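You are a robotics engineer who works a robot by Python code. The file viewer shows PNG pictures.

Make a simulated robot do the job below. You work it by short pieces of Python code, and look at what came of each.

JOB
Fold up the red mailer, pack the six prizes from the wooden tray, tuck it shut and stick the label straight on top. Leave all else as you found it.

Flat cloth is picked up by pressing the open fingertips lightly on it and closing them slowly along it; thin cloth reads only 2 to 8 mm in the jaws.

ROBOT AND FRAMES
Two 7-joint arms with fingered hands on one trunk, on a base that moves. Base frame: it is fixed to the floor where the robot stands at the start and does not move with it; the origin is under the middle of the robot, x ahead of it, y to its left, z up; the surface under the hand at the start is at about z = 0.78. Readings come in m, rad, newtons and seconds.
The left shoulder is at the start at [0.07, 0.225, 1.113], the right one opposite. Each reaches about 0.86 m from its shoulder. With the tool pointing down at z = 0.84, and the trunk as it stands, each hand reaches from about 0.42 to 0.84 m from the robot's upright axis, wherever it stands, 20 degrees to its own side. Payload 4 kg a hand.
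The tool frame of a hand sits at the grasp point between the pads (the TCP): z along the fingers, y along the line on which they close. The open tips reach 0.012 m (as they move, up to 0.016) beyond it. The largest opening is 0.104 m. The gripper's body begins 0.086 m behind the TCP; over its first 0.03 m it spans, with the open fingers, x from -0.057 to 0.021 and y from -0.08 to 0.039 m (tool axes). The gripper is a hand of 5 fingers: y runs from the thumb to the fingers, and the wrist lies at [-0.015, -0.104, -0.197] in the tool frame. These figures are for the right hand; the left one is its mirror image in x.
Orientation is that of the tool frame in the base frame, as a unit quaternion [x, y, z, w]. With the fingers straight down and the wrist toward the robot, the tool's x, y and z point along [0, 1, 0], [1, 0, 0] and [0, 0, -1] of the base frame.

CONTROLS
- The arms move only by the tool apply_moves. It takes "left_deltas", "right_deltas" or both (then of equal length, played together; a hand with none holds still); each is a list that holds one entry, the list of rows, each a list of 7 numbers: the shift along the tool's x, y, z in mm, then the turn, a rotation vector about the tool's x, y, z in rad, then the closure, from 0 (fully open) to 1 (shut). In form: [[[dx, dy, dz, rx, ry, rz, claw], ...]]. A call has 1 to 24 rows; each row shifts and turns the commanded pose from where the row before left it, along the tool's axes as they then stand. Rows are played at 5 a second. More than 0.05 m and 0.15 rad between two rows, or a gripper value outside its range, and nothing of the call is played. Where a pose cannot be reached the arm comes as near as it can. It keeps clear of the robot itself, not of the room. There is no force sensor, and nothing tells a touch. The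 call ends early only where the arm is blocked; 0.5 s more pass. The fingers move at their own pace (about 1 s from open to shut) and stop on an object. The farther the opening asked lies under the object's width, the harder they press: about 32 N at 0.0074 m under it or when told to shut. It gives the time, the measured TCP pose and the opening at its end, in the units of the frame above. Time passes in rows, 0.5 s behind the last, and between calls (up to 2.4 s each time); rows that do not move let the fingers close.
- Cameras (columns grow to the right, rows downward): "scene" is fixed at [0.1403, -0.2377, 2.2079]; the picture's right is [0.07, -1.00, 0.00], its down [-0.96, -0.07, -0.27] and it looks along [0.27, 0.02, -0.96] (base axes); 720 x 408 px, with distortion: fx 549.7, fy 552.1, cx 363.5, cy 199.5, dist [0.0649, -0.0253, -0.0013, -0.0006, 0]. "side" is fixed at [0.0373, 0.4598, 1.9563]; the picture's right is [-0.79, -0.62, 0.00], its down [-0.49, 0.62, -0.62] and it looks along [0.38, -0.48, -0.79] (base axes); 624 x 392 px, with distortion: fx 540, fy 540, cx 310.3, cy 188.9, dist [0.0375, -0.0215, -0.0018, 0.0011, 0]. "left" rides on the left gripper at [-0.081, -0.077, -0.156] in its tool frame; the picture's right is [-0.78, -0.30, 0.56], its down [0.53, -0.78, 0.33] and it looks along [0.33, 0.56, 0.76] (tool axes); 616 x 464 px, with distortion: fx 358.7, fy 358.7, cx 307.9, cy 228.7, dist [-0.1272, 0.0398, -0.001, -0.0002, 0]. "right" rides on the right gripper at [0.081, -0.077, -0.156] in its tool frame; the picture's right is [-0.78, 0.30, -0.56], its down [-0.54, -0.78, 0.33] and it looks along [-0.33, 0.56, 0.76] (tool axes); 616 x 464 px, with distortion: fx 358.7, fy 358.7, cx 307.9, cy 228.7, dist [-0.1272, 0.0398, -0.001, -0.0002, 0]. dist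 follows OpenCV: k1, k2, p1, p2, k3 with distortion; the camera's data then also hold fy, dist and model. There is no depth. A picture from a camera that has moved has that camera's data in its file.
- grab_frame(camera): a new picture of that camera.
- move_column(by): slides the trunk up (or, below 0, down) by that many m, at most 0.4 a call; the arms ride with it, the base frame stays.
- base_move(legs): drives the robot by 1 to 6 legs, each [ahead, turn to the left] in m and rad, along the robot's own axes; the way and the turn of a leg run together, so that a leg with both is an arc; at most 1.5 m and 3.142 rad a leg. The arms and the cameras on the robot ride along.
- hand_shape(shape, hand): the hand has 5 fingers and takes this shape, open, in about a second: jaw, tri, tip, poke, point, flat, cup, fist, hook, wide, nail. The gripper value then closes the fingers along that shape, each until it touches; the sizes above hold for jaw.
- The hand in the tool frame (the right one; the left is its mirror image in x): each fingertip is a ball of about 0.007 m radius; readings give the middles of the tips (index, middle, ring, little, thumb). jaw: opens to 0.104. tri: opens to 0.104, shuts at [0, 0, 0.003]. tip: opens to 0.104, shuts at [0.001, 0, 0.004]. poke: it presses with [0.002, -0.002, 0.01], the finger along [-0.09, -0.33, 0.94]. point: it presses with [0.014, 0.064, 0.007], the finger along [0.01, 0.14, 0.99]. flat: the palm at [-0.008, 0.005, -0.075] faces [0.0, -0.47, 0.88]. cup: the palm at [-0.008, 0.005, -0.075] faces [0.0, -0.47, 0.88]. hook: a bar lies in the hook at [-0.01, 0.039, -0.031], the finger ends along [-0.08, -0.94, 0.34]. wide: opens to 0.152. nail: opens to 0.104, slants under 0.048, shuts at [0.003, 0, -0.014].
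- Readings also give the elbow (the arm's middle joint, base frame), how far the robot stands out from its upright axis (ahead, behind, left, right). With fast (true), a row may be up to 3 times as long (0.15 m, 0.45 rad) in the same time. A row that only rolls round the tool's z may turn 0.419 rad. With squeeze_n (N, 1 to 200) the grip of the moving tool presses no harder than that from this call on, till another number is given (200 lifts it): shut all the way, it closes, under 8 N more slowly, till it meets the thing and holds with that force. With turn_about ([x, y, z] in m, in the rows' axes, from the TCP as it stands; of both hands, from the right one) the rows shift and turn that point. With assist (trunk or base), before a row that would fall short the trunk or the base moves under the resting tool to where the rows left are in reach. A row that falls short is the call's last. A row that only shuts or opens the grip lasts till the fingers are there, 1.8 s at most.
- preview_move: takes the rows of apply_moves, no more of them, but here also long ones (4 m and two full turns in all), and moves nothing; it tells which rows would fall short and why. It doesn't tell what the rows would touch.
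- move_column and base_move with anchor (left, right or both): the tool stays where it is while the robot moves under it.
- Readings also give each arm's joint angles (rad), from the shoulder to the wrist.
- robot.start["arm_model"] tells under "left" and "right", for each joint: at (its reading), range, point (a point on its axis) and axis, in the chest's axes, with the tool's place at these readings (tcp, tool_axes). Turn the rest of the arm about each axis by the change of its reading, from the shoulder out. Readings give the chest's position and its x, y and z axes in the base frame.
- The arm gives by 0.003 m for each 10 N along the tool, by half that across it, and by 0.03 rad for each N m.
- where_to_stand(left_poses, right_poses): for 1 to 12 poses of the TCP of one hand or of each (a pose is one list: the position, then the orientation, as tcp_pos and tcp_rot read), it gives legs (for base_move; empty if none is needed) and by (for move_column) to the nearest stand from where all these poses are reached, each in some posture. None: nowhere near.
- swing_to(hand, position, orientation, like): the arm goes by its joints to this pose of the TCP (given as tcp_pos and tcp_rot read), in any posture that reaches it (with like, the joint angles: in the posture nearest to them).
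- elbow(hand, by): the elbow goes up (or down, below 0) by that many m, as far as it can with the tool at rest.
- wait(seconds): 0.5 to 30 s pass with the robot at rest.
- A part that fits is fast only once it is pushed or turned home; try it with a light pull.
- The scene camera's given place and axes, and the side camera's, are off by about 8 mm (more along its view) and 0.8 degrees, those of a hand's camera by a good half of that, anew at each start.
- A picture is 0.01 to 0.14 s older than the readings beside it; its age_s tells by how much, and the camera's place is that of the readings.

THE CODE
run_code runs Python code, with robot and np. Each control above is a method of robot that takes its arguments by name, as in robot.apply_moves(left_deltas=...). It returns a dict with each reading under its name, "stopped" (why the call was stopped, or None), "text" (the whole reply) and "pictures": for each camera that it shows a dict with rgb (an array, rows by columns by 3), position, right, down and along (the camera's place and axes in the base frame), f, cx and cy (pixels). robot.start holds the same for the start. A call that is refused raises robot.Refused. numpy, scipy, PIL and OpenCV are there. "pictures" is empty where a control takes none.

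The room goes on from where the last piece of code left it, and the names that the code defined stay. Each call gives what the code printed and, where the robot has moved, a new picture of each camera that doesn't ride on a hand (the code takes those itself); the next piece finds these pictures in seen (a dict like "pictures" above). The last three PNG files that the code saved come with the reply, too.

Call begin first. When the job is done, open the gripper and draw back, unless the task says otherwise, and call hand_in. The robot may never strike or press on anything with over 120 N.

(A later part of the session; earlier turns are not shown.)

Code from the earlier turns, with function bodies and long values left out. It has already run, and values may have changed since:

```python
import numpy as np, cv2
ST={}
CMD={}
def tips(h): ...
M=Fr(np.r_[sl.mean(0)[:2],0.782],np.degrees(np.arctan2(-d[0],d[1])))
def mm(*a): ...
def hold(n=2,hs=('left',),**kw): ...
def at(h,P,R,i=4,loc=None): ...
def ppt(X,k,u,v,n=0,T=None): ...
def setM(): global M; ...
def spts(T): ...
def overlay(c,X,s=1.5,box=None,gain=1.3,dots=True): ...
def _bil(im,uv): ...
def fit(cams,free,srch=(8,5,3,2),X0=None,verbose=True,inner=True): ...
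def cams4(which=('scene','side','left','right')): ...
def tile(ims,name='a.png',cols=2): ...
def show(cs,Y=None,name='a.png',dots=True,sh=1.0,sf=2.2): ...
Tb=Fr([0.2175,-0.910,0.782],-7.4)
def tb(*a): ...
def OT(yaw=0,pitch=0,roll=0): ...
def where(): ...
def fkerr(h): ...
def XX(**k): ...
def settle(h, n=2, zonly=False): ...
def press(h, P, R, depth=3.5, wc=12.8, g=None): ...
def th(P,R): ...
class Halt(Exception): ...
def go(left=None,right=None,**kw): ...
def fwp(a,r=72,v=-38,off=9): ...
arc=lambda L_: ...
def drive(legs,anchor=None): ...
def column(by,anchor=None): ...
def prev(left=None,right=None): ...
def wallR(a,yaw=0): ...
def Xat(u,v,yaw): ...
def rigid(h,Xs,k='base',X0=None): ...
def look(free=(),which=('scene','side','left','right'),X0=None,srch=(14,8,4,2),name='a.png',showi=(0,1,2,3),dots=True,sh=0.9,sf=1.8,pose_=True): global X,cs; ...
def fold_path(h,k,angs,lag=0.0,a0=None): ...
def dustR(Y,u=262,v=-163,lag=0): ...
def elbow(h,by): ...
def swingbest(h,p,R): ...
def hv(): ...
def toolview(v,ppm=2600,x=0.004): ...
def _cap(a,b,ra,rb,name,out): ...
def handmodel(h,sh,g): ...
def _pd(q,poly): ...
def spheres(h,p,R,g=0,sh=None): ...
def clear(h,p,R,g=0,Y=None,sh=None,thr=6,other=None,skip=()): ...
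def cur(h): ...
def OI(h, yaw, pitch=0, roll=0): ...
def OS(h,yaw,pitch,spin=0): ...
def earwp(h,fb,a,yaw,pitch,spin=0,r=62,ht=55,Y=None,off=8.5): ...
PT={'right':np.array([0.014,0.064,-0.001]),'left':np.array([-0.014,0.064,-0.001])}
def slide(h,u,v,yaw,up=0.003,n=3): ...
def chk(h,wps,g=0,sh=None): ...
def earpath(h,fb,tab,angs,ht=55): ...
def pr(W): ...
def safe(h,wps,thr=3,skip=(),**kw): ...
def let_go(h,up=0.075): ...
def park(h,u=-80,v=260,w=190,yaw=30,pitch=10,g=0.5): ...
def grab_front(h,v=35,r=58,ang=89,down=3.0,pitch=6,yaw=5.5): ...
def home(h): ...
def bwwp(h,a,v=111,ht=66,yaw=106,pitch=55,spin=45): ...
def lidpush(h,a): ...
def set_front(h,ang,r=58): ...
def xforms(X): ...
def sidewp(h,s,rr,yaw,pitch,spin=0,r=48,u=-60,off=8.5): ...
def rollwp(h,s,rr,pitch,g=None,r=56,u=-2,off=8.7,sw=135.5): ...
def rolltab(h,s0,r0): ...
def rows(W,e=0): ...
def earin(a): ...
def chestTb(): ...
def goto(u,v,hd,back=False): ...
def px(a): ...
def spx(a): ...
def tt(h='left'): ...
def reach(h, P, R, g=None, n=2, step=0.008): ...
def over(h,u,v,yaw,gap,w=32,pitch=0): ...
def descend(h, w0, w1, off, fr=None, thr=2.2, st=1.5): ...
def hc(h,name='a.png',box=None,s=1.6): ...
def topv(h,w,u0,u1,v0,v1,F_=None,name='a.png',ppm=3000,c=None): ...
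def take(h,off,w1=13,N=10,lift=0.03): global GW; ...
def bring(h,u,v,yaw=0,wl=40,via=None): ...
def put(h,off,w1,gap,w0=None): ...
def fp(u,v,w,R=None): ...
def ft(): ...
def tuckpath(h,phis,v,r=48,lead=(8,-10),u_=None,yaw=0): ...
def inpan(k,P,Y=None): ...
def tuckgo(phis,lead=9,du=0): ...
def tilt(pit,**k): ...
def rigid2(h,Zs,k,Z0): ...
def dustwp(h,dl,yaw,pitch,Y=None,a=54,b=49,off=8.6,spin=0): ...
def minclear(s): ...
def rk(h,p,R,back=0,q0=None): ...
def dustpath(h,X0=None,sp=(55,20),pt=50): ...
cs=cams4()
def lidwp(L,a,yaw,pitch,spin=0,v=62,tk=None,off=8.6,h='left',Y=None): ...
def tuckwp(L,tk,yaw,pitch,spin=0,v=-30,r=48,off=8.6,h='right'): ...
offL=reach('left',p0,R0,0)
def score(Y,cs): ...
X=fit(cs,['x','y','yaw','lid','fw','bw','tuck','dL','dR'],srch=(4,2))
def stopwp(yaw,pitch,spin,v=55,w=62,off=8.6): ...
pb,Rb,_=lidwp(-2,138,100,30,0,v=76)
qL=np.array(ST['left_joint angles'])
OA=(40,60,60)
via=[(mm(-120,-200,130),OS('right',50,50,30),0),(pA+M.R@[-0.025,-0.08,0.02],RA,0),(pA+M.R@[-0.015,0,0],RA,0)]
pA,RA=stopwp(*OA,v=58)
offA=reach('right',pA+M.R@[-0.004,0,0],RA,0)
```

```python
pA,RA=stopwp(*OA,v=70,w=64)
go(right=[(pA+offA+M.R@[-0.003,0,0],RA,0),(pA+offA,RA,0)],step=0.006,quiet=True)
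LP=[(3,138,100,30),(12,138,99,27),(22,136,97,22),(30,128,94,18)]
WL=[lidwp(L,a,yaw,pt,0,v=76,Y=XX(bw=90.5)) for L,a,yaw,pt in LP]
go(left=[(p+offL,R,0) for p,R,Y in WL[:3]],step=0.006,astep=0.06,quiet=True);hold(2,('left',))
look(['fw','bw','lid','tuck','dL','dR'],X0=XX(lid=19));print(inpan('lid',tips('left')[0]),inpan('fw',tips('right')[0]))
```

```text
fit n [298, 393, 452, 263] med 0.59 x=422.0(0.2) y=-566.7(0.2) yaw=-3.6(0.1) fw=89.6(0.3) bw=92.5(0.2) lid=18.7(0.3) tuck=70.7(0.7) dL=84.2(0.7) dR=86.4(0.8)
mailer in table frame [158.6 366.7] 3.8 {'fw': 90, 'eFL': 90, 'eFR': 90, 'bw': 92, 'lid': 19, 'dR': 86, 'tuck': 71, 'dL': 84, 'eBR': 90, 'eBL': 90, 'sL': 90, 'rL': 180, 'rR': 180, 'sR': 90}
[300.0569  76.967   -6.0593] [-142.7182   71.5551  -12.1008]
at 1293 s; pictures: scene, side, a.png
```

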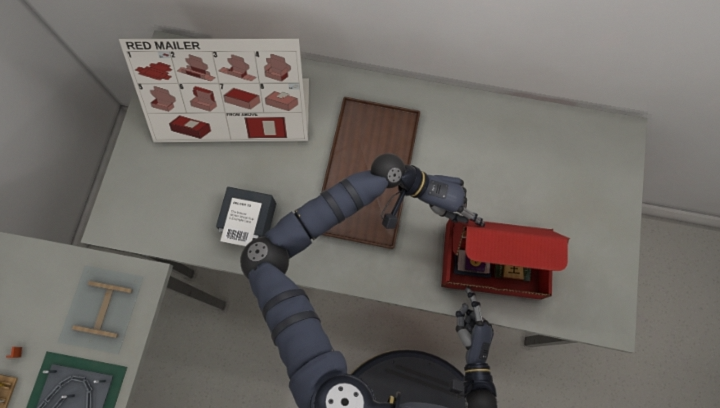

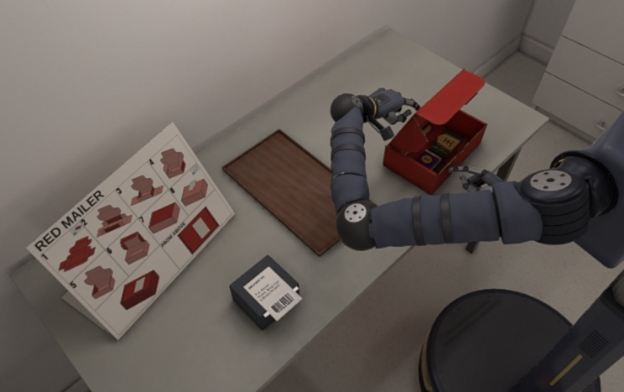

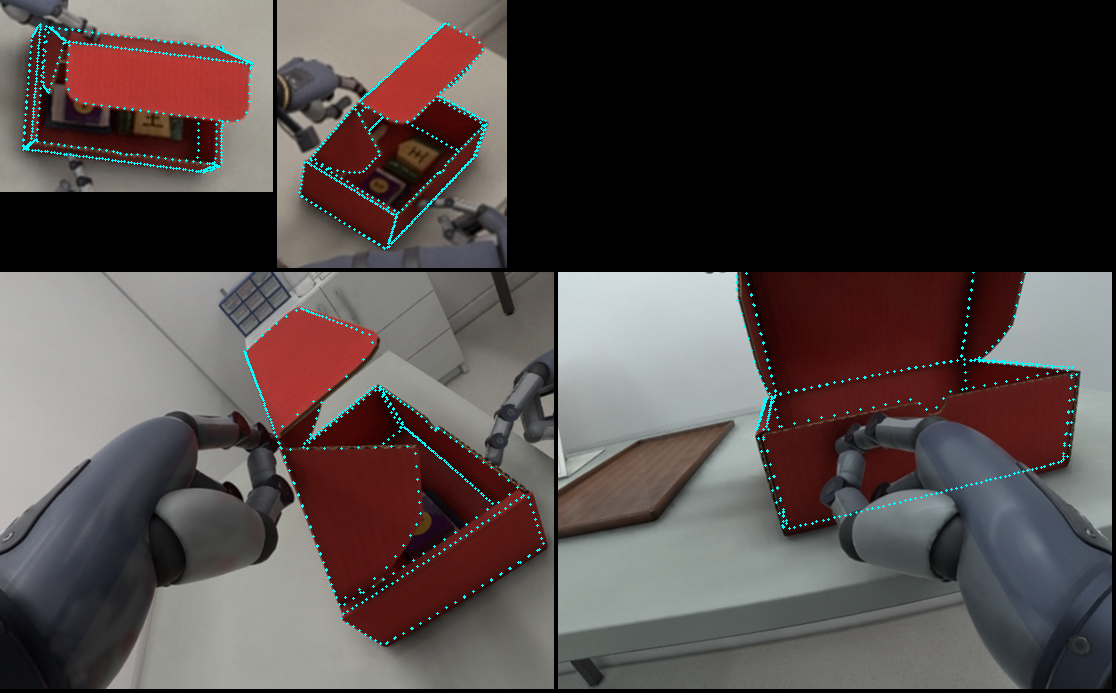

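```python
Y=fit(cs,['x','y','yaw','pit','z','lid','fw','bw','tuck'],X0=XX(pit=-1,z=1.5,dL=87,dR=89),srch=(6,4,2))
LP=[(30,128,94,18),(38,112,92,16),(44,96,90,15)]
Xb=XX(x=420,y=-566.3,yaw=-3.4,bw=90.5,dL=87,dR=89)
WL=[lidwp(L,a,yaw,pt,0,v=76,Y=Xb) for L,a,yaw,pt in LP]
for p,R,Y in WL: print(clear('left',p,R,0,Y,thr=4,skip=(('idxT','lid'),),other=cur('right')),'|',clear('right',CMD['right'][0],CMD['right'][1],0,Y,thr=10,skip=('fw',)))
go(left=[(p+offL,R,0) for p,R,Y in WL[:2]],step=0.005,astep=0.06,quiet=True);hold(2,('left',))
cs=cams4()
Y=fit(cs,['x','y','yaw','pit','z','lid','fw','bw','tuck'],X0=dict(Xb,lid=35,pit=-1,z=1.5),srch=(14,8,4,2));show(cs,Y,sh=0.9,sf=1.8)
print(inpan('lid',tips('left')[0],Y),inpan('fw',tips('right')[0],Y))
```

```text
fit n [296, 363, 459, 286] med 0.51 x=421.8(0.2) y=-566.7(0.1) yaw=-3.6(0.1) pit=-0.2(0.2) z=-1.7(0.2) lid=19.1(0.3) fw=90.0(0.4) bw=91.8(0.2) tuck=69.4(0.8)
 | 
 | 
 | 
fit n [262, 343, 288, 259] med 0.44 x=420.7(0.3) y=-567.1(0.1) yaw=-3.3(0.1) pit=0.1(0.2) z=-2.0(0.2) lid=35.2(0.3) fw=90.6(0.4) bw=91.7(0.3) tuck=65.9(0.5)
[278.4926  79.3813  -6.4633] [-144.9315   73.626   -12.7936]
at 1296 s; pictures: scene, side, a.png
```

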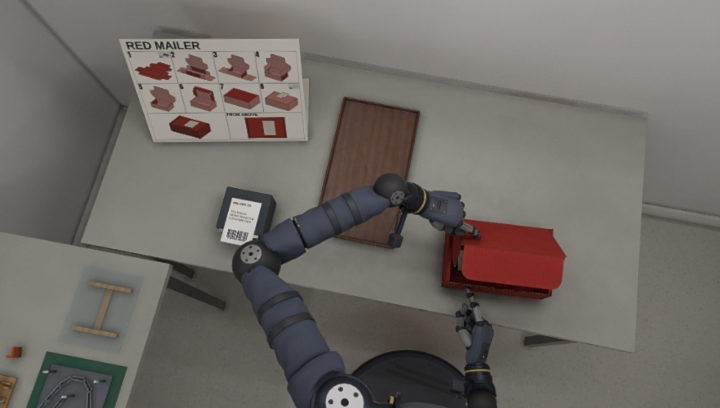

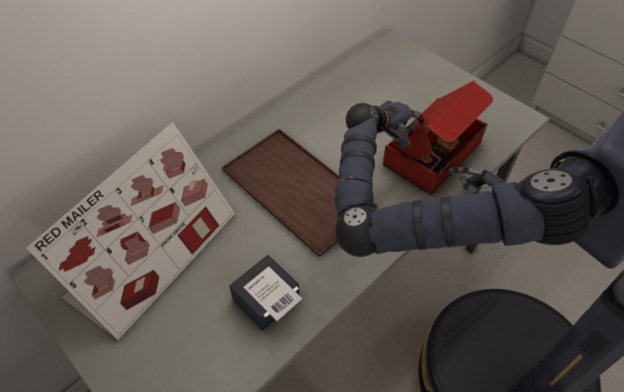

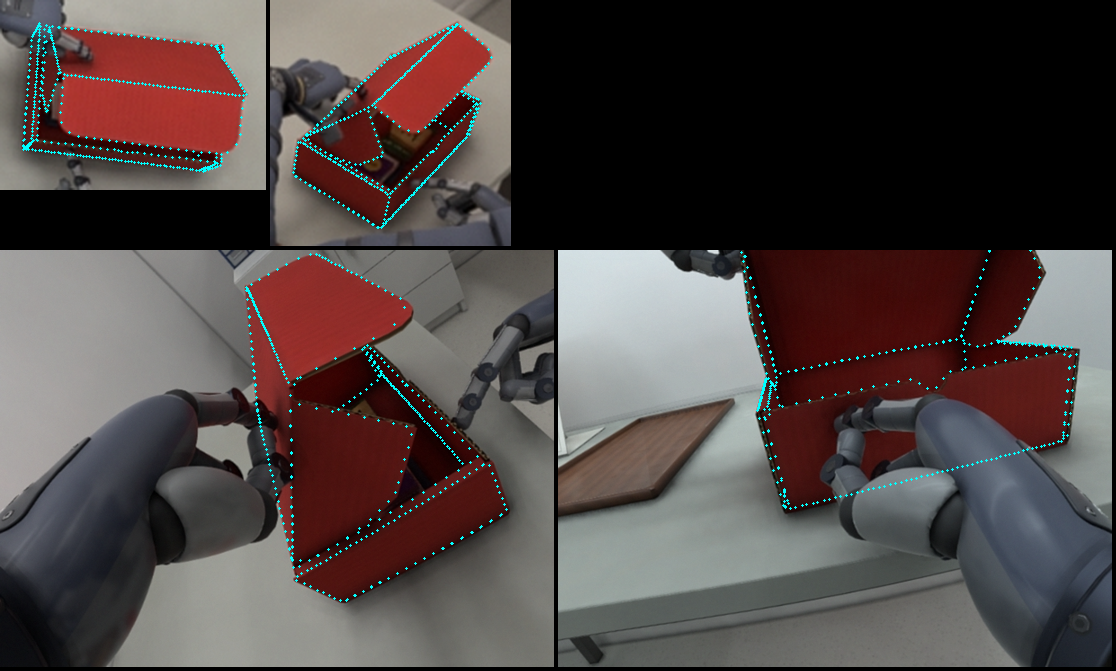

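```python
Xb=XX(x=420.3,y=-566.8,yaw=-3.3,bw=91.3,dL=88,dR=89,tuck=68,z=-1);X=dict(Xb,lid=35);setM()
LP=[(44,96,90,15),(50,80,88,14),(54,68,86,14)]
WL=[lidwp(L,a,yaw,pt,0,v=74,Y=Xb,off=7.5) for L,a,yaw,pt in LP]
for p,R,Y in WL: print(clear('left',p,R,0,Y,thr=4,skip=(('idxT','lid'),),other=cur('right')),'|',clear('right',CMD['right'][0],CMD['right'][1],0,Y,thr=15,skip=('fw',)))
go(left=[(p+offL,R,0) for p,R,Y in WL],step=0.004,astep=0.06,quiet=True);hold(2,('left',))
look(['fw','bw','lid','tuck'],X0=XX(lid=53),sh=1.0,sf=2.2)
print(inpan('lid',tips('left')[0]),inpan('fw',tips('right')[0]))
```

```text
| 
 | 
 | 
fit n [209, 296, 225, 307] med 0.45 x=420.4(0.3) y=-566.9(0.1) yaw=-3.3(0.1) fw=88.1(0.5) bw=92.0(0.2) lid=50.7(0.3) tuck=69.0(0.4)
mailer in table frame [157.1 366.4] 4.1 {'fw': 88, 'eFL': 90, 'eFR': 90, 'bw': 92, 'lid': 51, 'dR': 89, 'tuck': 69, 'dL': 88, 'eBR': 90, 'eBL': 90, 'sL': 90, 'rL': 180, 'rR': 180, 'sR': 90, 'z': -1}
[233.1281  74.2596  -5.0796] [-144.5968   73.94     -8.8241]
at 1300 s; pictures: scene, side, a.png
```

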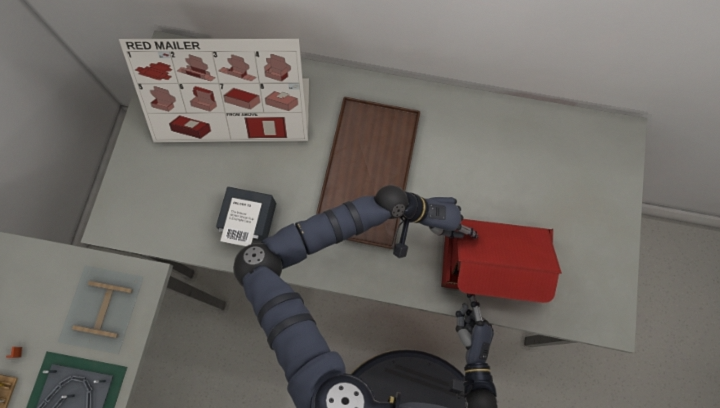

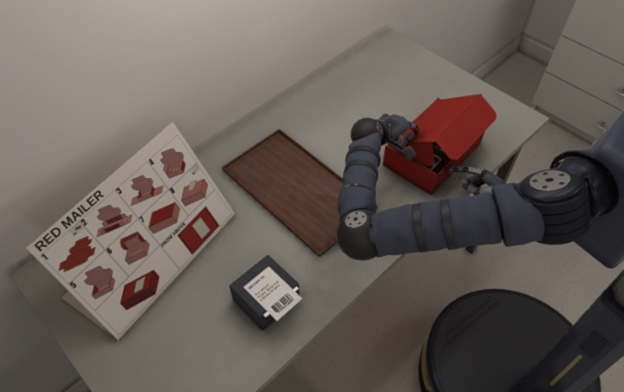

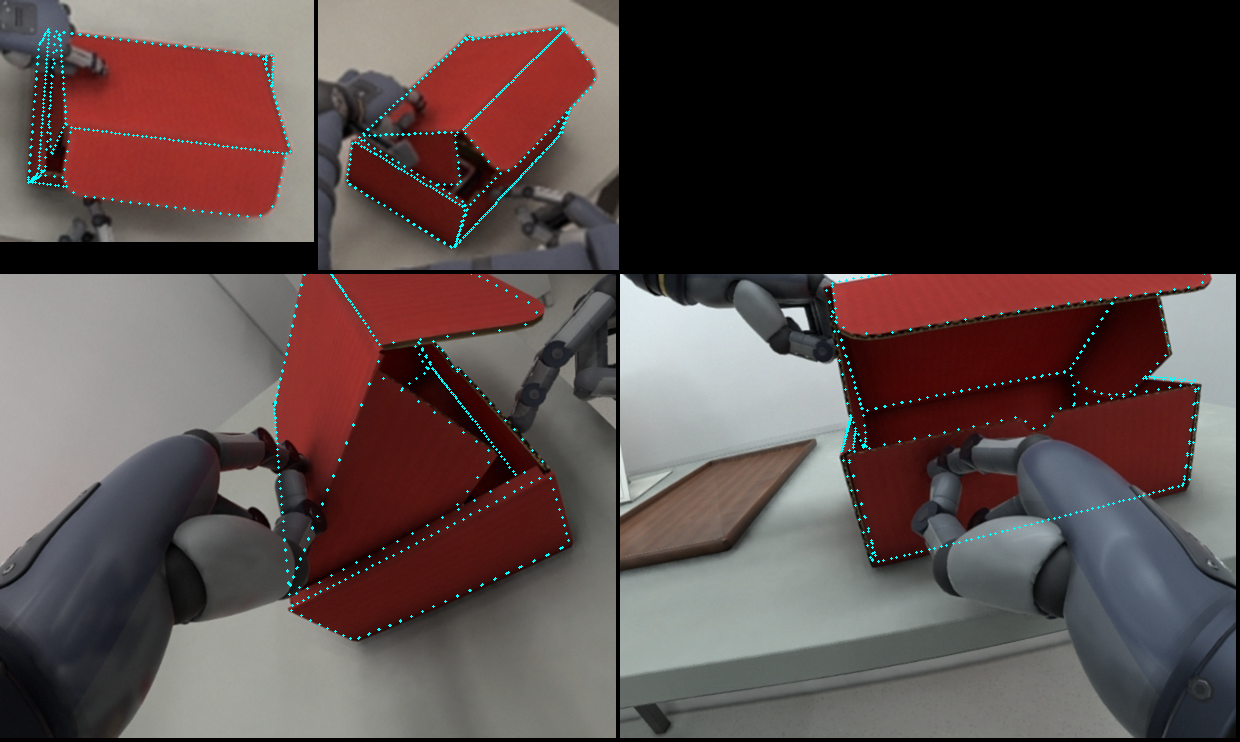

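```python
p1,R1,_=tuckwp(X['lid'],X['tuck'],*OA,v=52,r=50,off=16)
c0=CMD['right'][0].copy()
via=[(c0+M.R@[-0.02,0,0],RA,0),(c0+M.R@[-0.045,-0.02,0.02],RA,0),(p1+M.R@[-0.038,-0.02,0.0],R1,0),(p1+offA,R1,0)]
print(prev(right=via)[:200])
safe('right',via,thr=1,step=0.012,skip=(('idxT','fw'),))
offA=reach('right',p1,R1,0)
look(['fw','bw','lid','tuck'],sh=1.0,sf=2.2)
print(offA*1000,inpan('lid',tips('left')[0]),inpan('tuck',tips('right')[0]))
```

```text
every row is in reach
right fingertips at the last pose, as now bent (base frame): [[0.325, -0.508, 0.946], [0.233, -0.516, 0.928], [0.227, -0.527, 0.918], [0.224, -0.537, 0.911], [0.283, -0.502, 0.94
fit n [195, 276, 238, 187] med 0.52 x=420.9(0.3) y=-567.0(0.2) yaw=-3.0(0.1) fw=89.9(0.6) bw=92.1(0.2) lid=51.5(0.3) tuck=66.6(0.5)
mailer in table frame [157.5 366.3] 4.4 {'fw': 90, 'eFL': 90, 'eFR': 90, 'bw': 92, 'lid': 52, 'dR': 89, 'tuck': 67, 'dL': 88, 'eBR': 90, 'eBL': 90, 'sL': 90, 'rL': 180, 'rR': 180, 'sR': 90, 'z': -1}
[0. 0. 0.] [232.6599  75.0662  -7.1401] [373.3962  53.2886 -14.5922]
at 1305 s; pictures: scene, side, a.png
```

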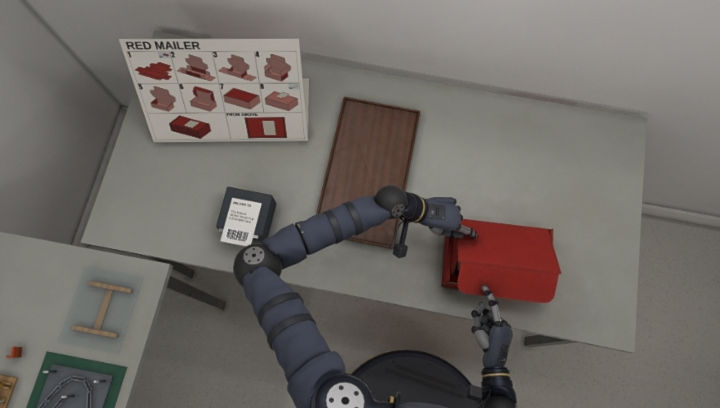

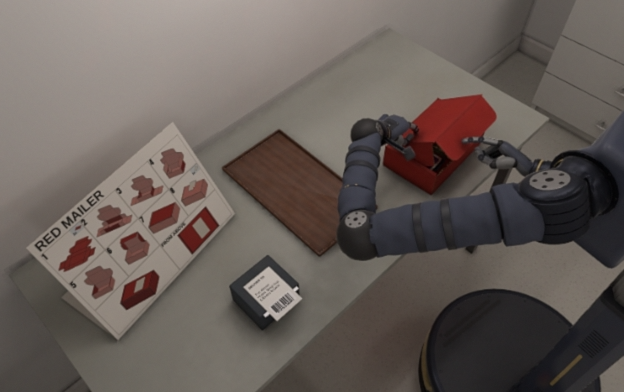

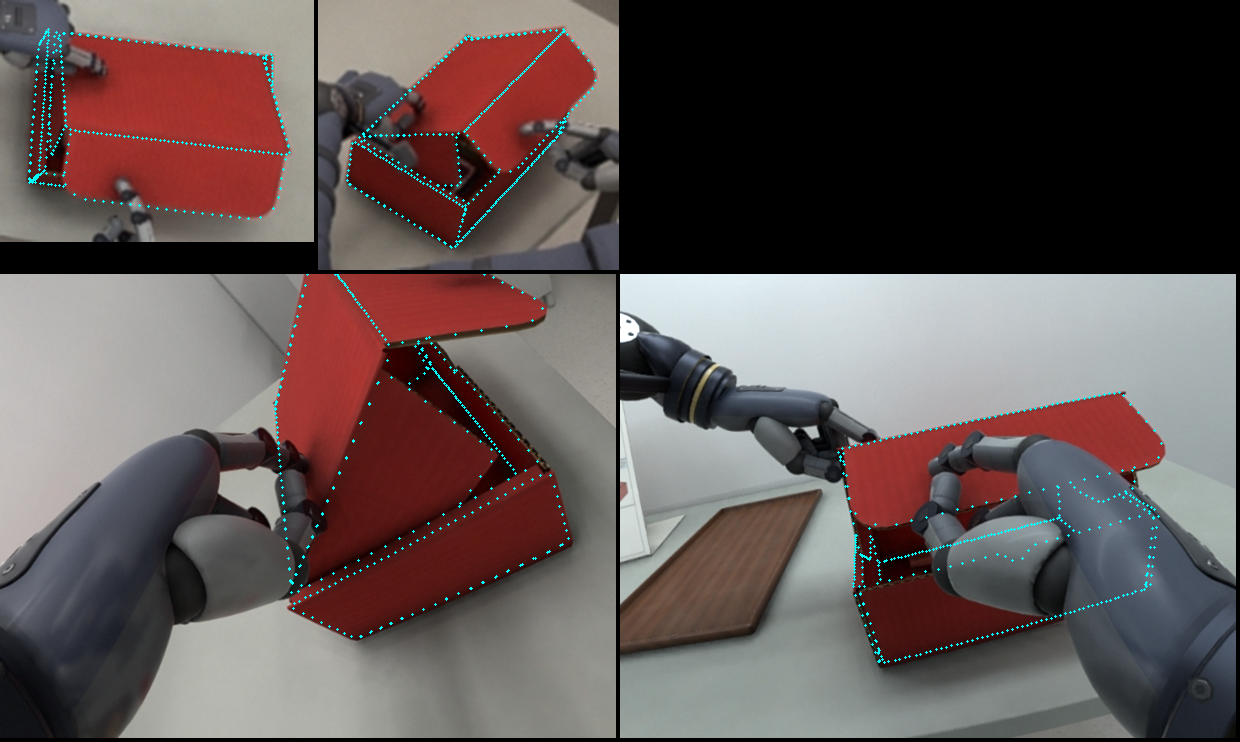

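```python
L0=X['lid']
WA=[tuckwp(L0,tk,*OA,v=54,r=50,off=8) for tk in(68,76,84,92,100)]
for p,R,Y in WA: print(clear('right',p,R,0,Y,thr=5,skip=(('idxT','tuck'),),other=cur('left')),end='|')
go(right=[(p+offA,R,0) for p,R,Y in WA],step=0.004,quiet=True);hold(2,('right',))
look(['fw','bw','lid','tuck'],X0=XX(tuck=96),sh=1.0,sf=2.2)
print(inpan('lid',tips('left')[0]),inpan('tuck',tips('right')[0]),M.inv(ppt(X,'tuck',398,0))*1000)
```

```text
|||||fit n [332, 356, 243, 197] med 0.52 x=426.7(0.4) y=-567.4(0.2) yaw=-3.0(0.1) fw=87.2(0.5) bw=92.1(0.3) lid=54.2(0.4) tuck=95.6(0.3)
mailer in table frame [163.3 366.7] 4.4 {'fw': 87, 'eFL': 90, 'eFR': 90, 'bw': 92, 'lid': 54, 'dR': 89, 'tuck': 96, 'dL': 88, 'eBR': 90, 'eBL': 90, 'sL': 90, 'rL': 180, 'rR': 180, 'sR': 90, 'z': -1}
[236.8204  76.154   -6.562 ] [370.3986  52.0213  -8.7384] [-89.0489  -0.     105.7409]
at 1308 s; pictures: scene, side, a.png
```

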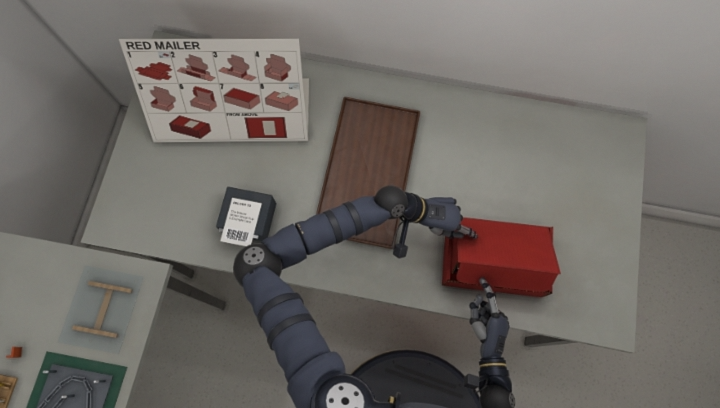

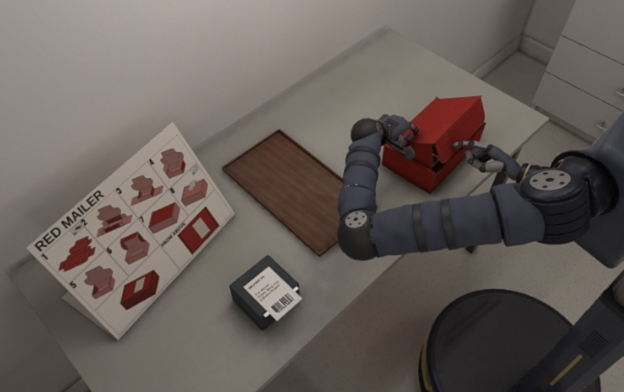

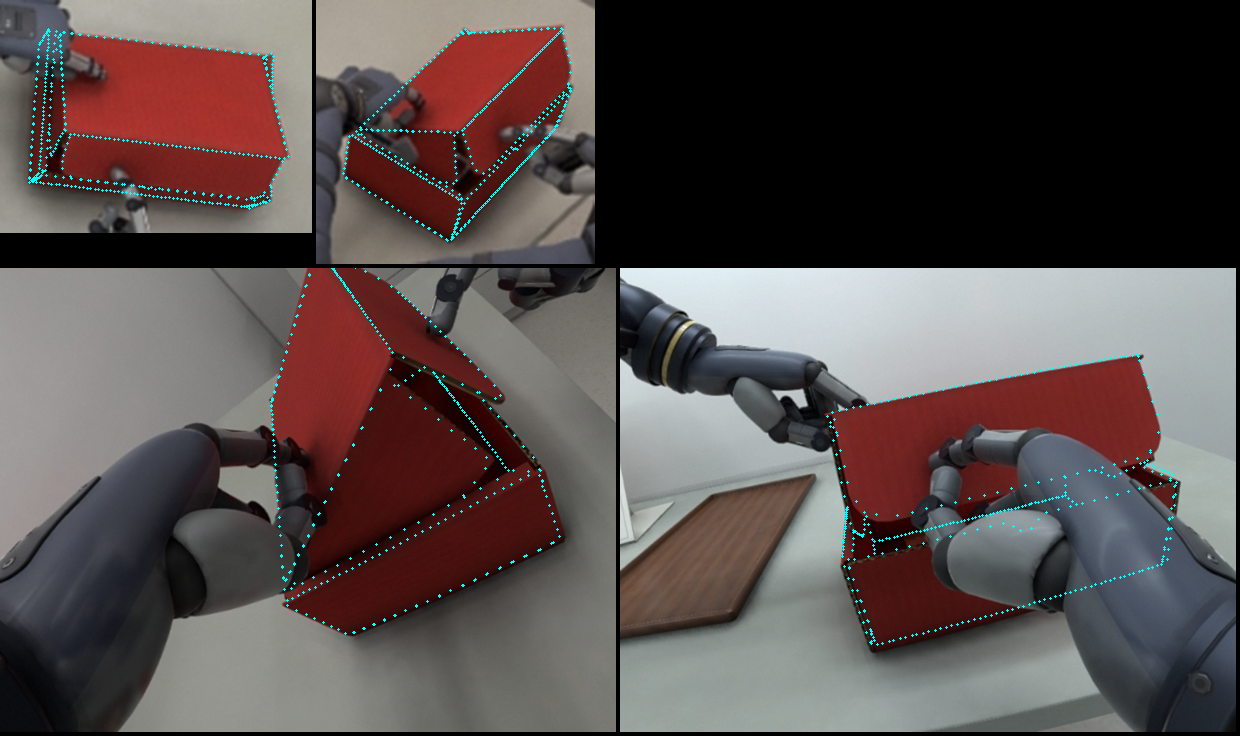

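```python
L0=X['lid']
WA=[tuckwp(L0,tk,*OA,v=53,r=48,off=7.5) for tk in(100,104,108)]
for p,R,Y in WA: print(clear('right',p,R,0,Y,thr=5,skip=(('idxT','tuck'),),other=cur('left')),end='|')
go(right=[(p+offA,R,0) for p,R,Y in WA],step=0.003,quiet=True);hold(2,('right',))
look(['fw','bw','lid','tuck'],X0=XX(tuck=105),showi=None)
print(inpan('lid',tips('left')[0]),inpan('tuck',tips('right')[0]),M.inv(ppt(X,'tuck',398,0))*1000,M.inv(ppt(X,'fw',-161.5,0))*1000)
tile([overlay(cs[2],X,2.0,(280,0,616,330),gain=1.8,dots=False),overlay(cs[3],X,1.6,(190,60,616,420),gain=1.8,dots=False),overlay(cs[2],X,2.0,(280,0,616,330),gain=1.8),overlay(cs[0],X,4,'auto',gain=1.4)])
```

```text
|||fit n [315, 319, 256, 199] med 0.60 x=436.4(0.4) y=-568.3(0.2) yaw=-3.4(0.1) fw=87.1(0.6) bw=92.3(0.3) lid=57.6(0.3) tuck=97.8(0.3)
mailer in table frame [173.1 367. ] 4.0 {'fw': 87, 'eFL': 90, 'eFR': 90, 'bw': 92, 'lid': 58, 'dR': 89, 'tuck': 98, 'dL': 88, 'eBR': 90, 'eBL': 90, 'sL': 90, 'rL': 180, 'rR': 180, 'sR': 90, 'z': -1}
[244.8888  77.7242  -5.8029] [370.1008  53.9069  -5.7969] [-87.8136   0.      94.135 ] [-85.5563  -0.      80.3971]
at 1310 s; pictures: scene, side, a.png
```

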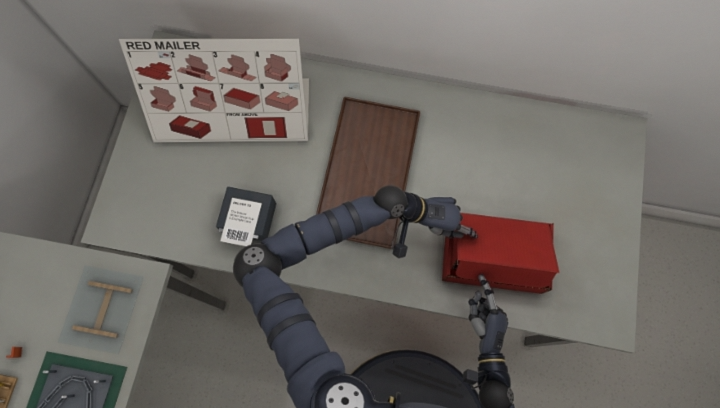

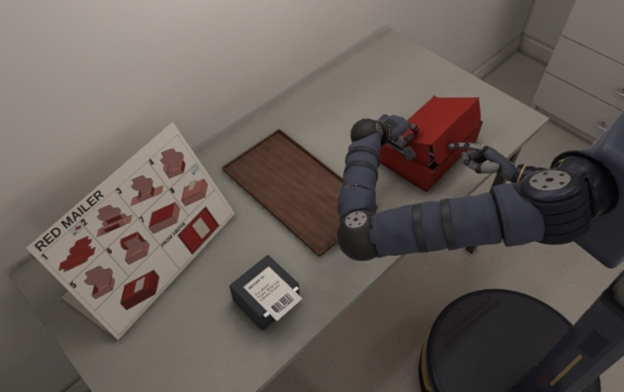

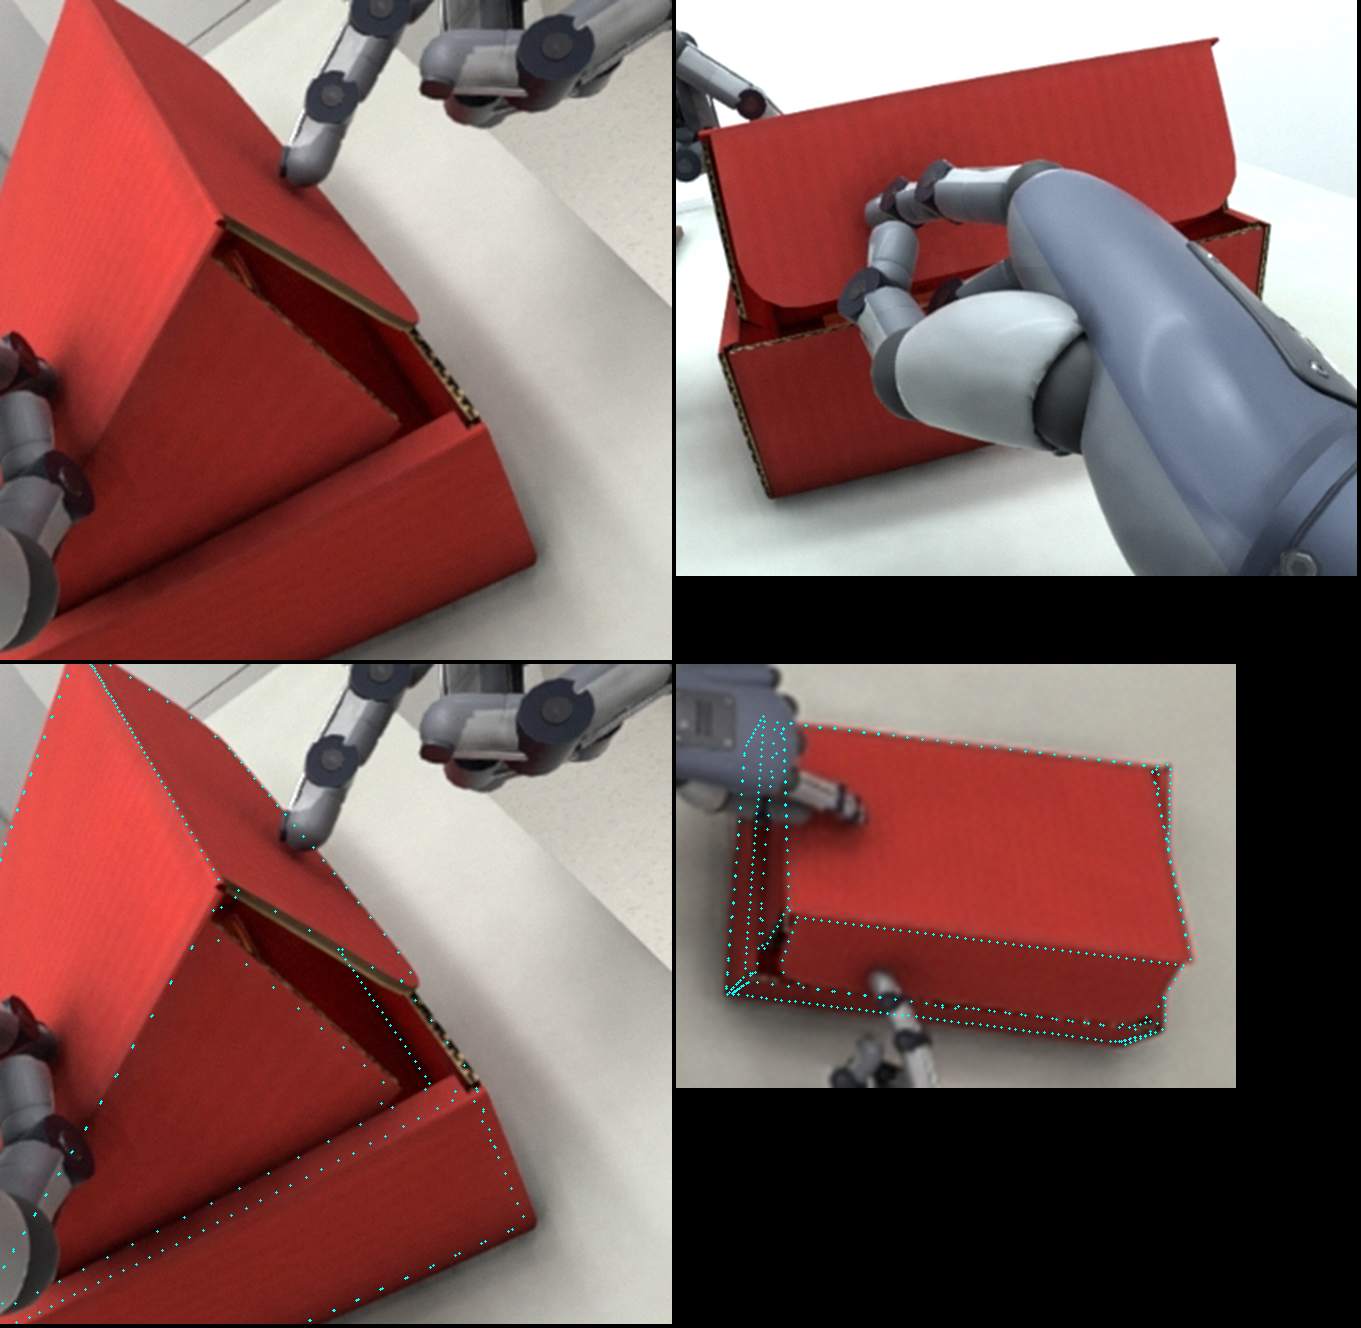

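```python
def tipinfo():
    print('B',np.round(inpan('lid',tips('left')[0]),1),'A',np.round(inpan('tuck',tips('right')[0]),1),'tip',np.round(M.inv(ppt(X,'tuck',398,0))*1000,1),'wall',np.round(M.inv(ppt(X,'fw',-161.5,0))*1000,1))
def views():
    tile([overlay(cs[2],X,1.7,(280,0,616,330),gain=1.6,dots=False),overlay(cs[2],X,1.7,(280,0,616,330),gain=1.6),overlay(cs[3],X,1.3,(190,60,616,420),gain=1.5),overlay(cs[0],X,3.5,'auto',gain=1.4,dots=False)])
c0=CMD['right'][0].copy()
go(right=[(c0+M.R@[0.001,0,0.003],None),(c0+M.R@[0.005,0,0.005],None),(c0+M.R@[0.009,0,0.007],None)],step=0.002,quiet=True);hold(2,('right',))
look(['fw','bw','lid','tuck'],X0=XX(tuck=104),showi=None);tipinfo();views()
```

```text
fit n [353, 286, 262, 147] med 0.51 x=450.1(0.3) y=-570.5(0.2) yaw=-3.3(0.1) fw=84.2(0.4) bw=101.3(0.3) lid=46.4(0.3) tuck=103.8(0.3)
mailer in table frame [186.9 366.6] 4.1 {'fw': 84, 'eFL': 90, 'eFR': 90, 'bw': 101, 'lid': 46, 'dR': 89, 'tuck': 104, 'dL': 88, 'eBR': 90, 'eBL': 90, 'sL': 90, 'rL': 180, 'rR': 180, 'sR': 90, 'z': -1}
B [247.7  77.   -6.1] A [365.2  54.   -8.1] tip [-92.9   0.   96. ] wall [-89.6  -0.   80.1]
at 1313 s; pictures: scene, side, a.png
```

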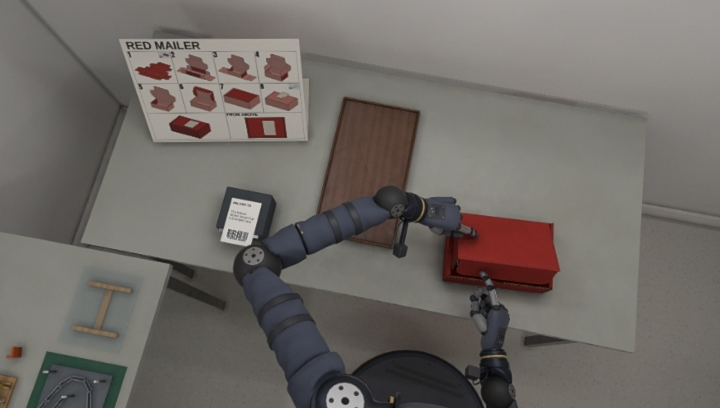

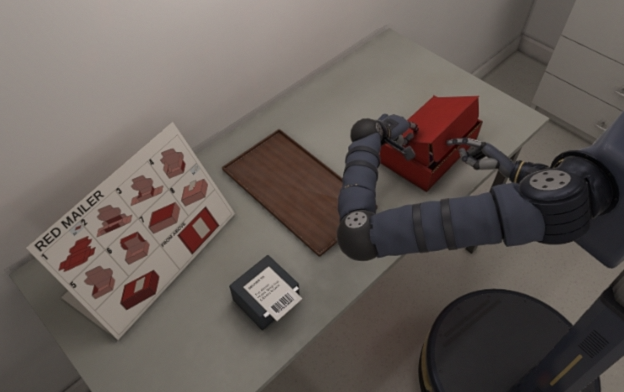

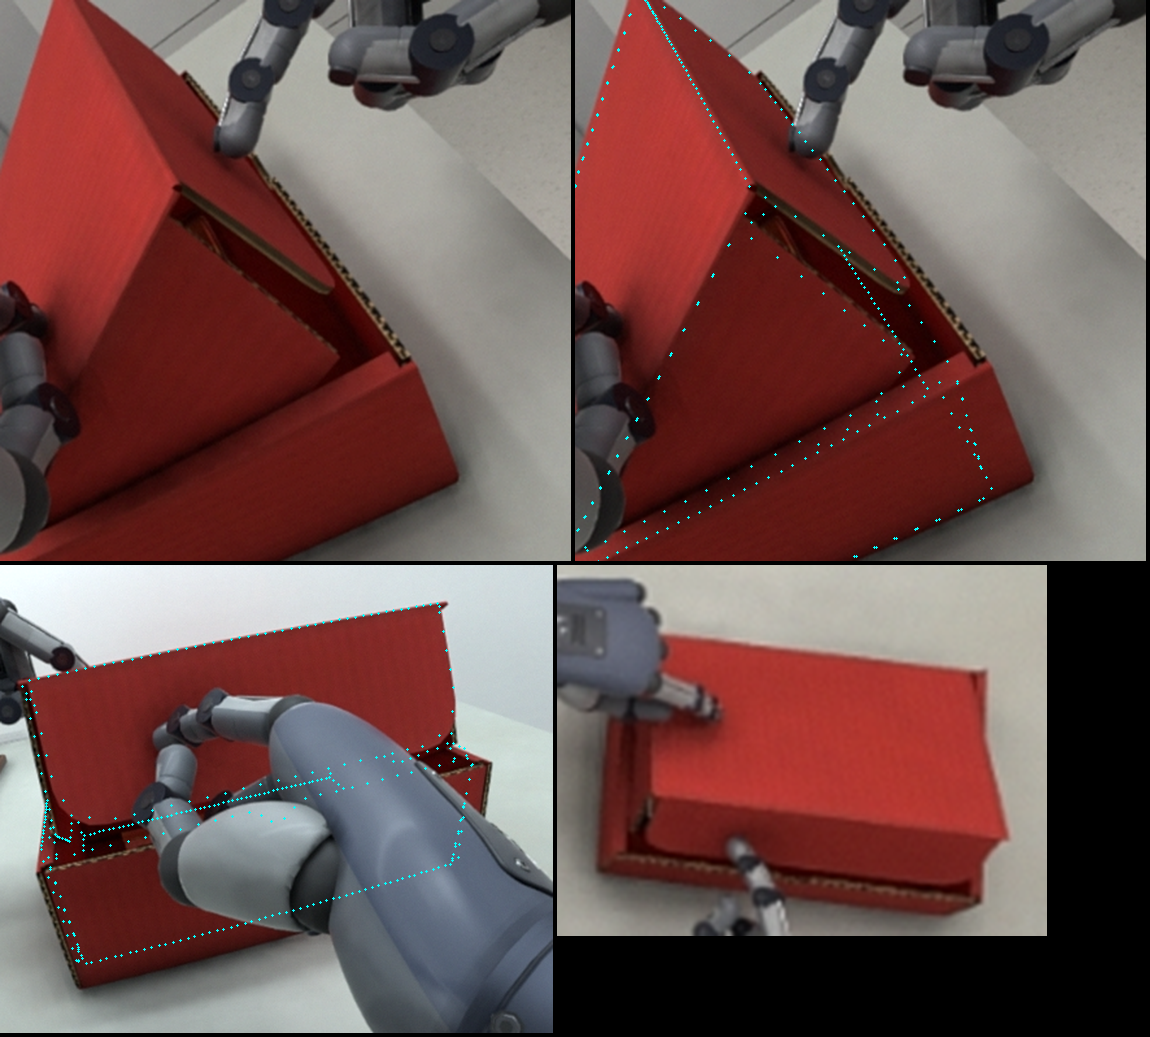

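```python
Y=XX(x=435,y=-568.3,yaw=-3.4,fw=88.5,bw=90.5,lid=58,tuck=105)
Y=fit(cs,['x','y','yaw','lid','tuck'],X0=Y,srch=(4,3,2))
X=fit(cs,['x','y','yaw','lid','tuck','bw','fw'],X0=Y,srch=(2,1.5));setM();tipinfo();views()
```

```text
fit n [327, 319, 274, 204] med 0.59 x=435.6(0.2) y=-569.1(0.2) yaw=-3.4(0.1) lid=57.9(0.1) tuck=103.3(0.3)
fit n [321, 310, 269, 162] med 0.45 x=437.0(0.4) y=-569.3(0.2) yaw=-3.5(0.1) lid=56.3(0.3) tuck=103.9(0.3) bw=92.1(0.3) fw=89.7(0.3)
B [247.1  76.6  -5.4] A [365.2  53.3  -8. ] tip [-79.7   0.   96. ] wall [-81.9   0.   80.5]
at 1313 s; pictures: a.png
```

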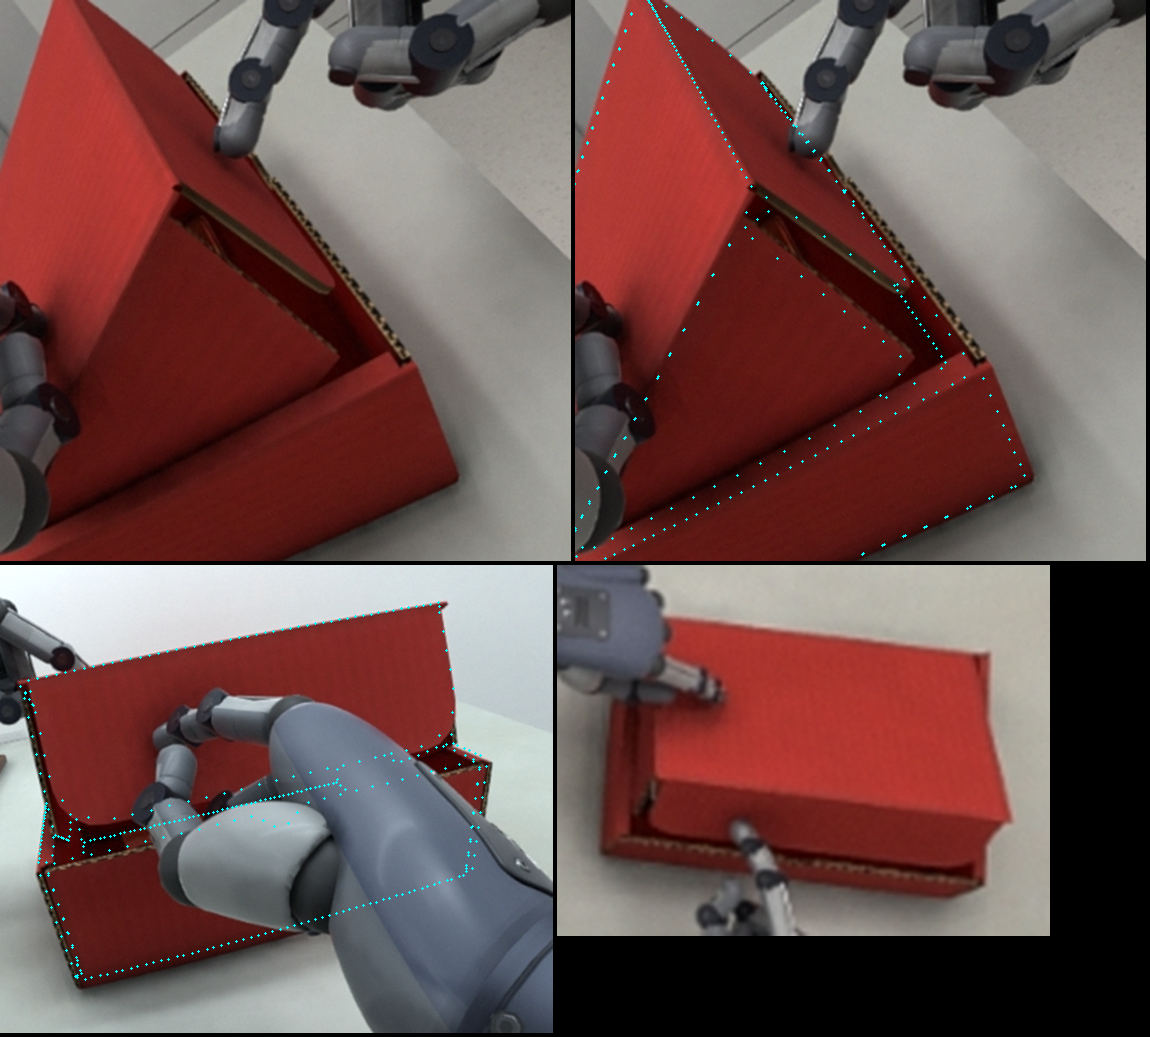

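```python
def ctip(h): return CMD[h][0]+CMD[h][1]@PT[h]
def both(steps,X0=None):
    X0=X0 or X;qB=inpan('lid',ctip('left'),X0);qA=inpan('tuck',ctip('right'),X0);print('cmd B',qB,'A',qA)
    WB=[];WA=[]
    for dL,dT,dr,da in steps:
        Y=dict(X0,lid=X0['lid']+dL,tuck=X0['tuck']+dT)
        WB.append((at('left',ppt(Y,'lid',qB[0]+da,qB[1],qB[2]),CMD['left'][1],loc=PT['left']),None))
        WA.append((at('right',ppt(Y,'tuck',qA[0]+dr,qA[1],qA[2]),CMD['right'][1],loc=PT['right']),None))
        s=clear('right',WA[-1][0],CMD['right'][1],0,Y,thr=3,skip=(('idxT','tuck'),));s2=clear('left',WB[-1][0],CMD['left'][1],0,Y,thr=3,skip=(('idxT','lid'),))
        if s or s2: print(dL,s,'|',s2)
    go(left=WB,right=WA,step=0.003,quiet=True);hold(2,('left','right'));return Y
Y=both([(0,2,-0.5,0),(2,2.3,-1.5,0),(4,2.5,-2.5,0),(6,2.5,-3,0)])
cs=cams4();Y['bw']=90.5;Y['lid']+=1.5;Y['x']-=1.5;Y['fw']=88
X=fit(cs,['x','y','yaw','lid','tuck'],X0=Y,srch=(5,3,2));setM();tipinfo();views()
```

```text
cmd B [246.4976  76.0348  -4.1875] A [360.9827  53.6642  -8.3828]
fit n [311, 295, 261, 201] med 0.55 x=435.1(0.2) y=-568.1(0.2) yaw=-3.2(0.1) lid=64.1(0.1) tuck=107.5(0.2)
B [247.1  75.2  -5.4] A [360.2  54.   -8.3] tip [-73.4  -0.   77.8] wall [-84.3  -0.   80.5]
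at 1316 s; pictures: scene, side, a.png
```

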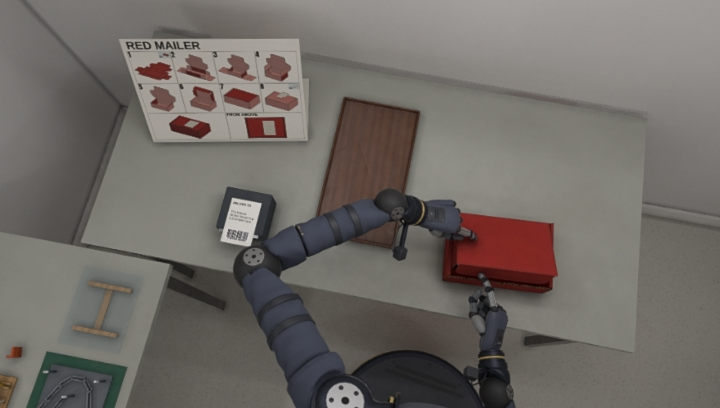

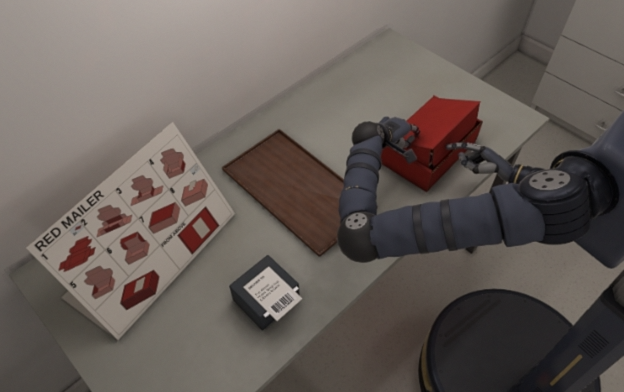

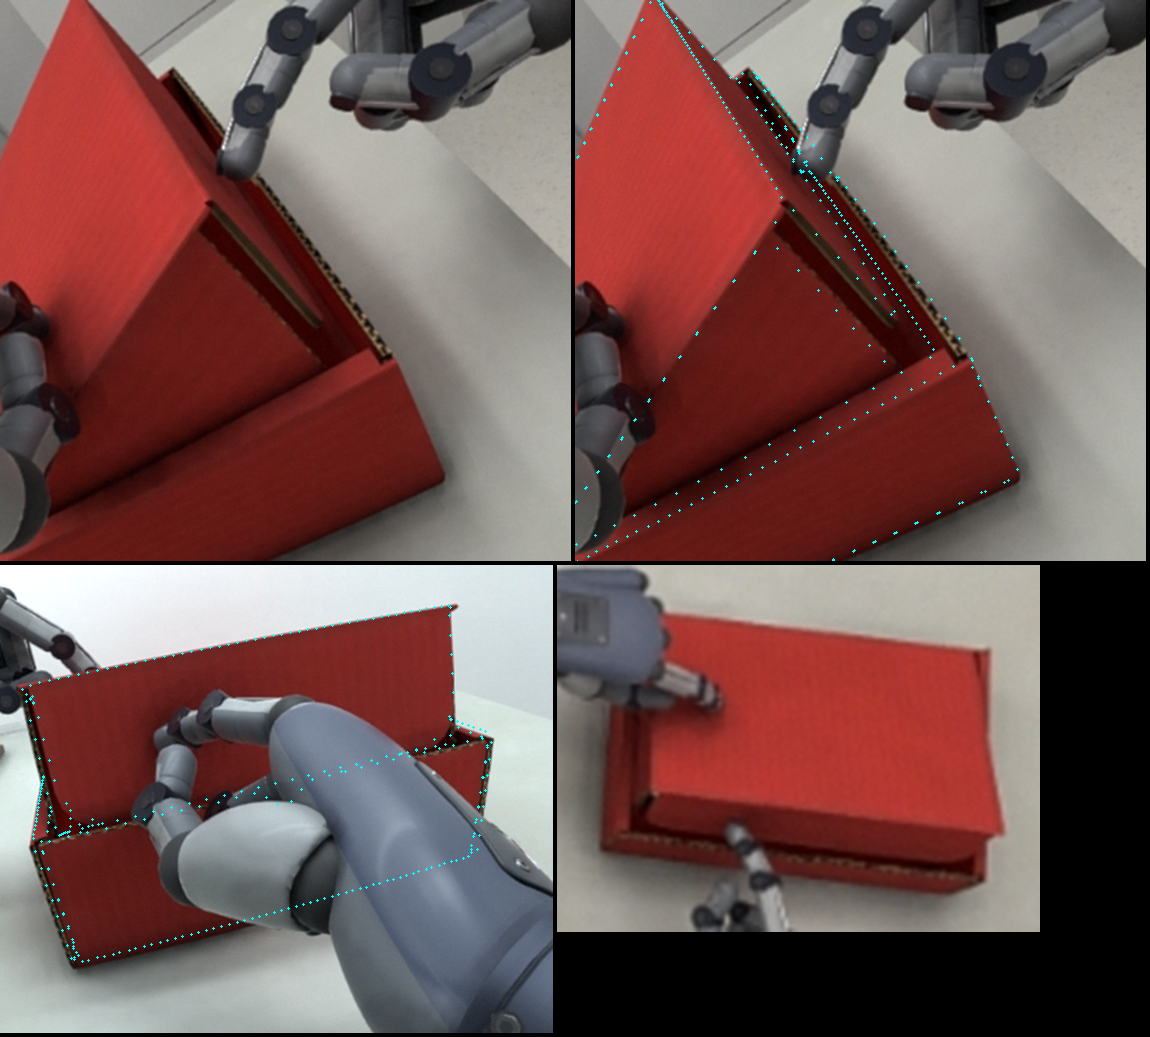

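```python
Y=both([(2,-0.5,0,0),(4.5,-1.5,0,0),(7,-3,0,0)])
c0=CMD['right'][0].copy()
go(right=[(c0+M.R@[-0.012,0,0.002],None),(c0+M.R@[-0.04,-0.01,0.015],None)],step=0.004,quiet=True);hold(2,('right',))
cs=cams4();Y['tuck']=100
X=fit(cs,['x','y','yaw','lid','tuck'],X0=Y,srch=(5,3,2));setM();tipinfo();views()
```

```text
cmd B [246.2884  74.8658  -4.6724] A [356.966   52.934   -8.8941]
fit n [290, 259, 245, 176] med 0.47 x=434.9(0.1) y=-569.0(0.2) yaw=-3.2(0.1) lid=73.2(0.1) tuck=100.3(0.2)
B [246.2  77.1  -5.7] A [343.8  45.7 -48.1] tip [-80.    0.   53.7] wall [-84.3  -0.   80.5]
at 1322 s; pictures: scene, side, a.png
```

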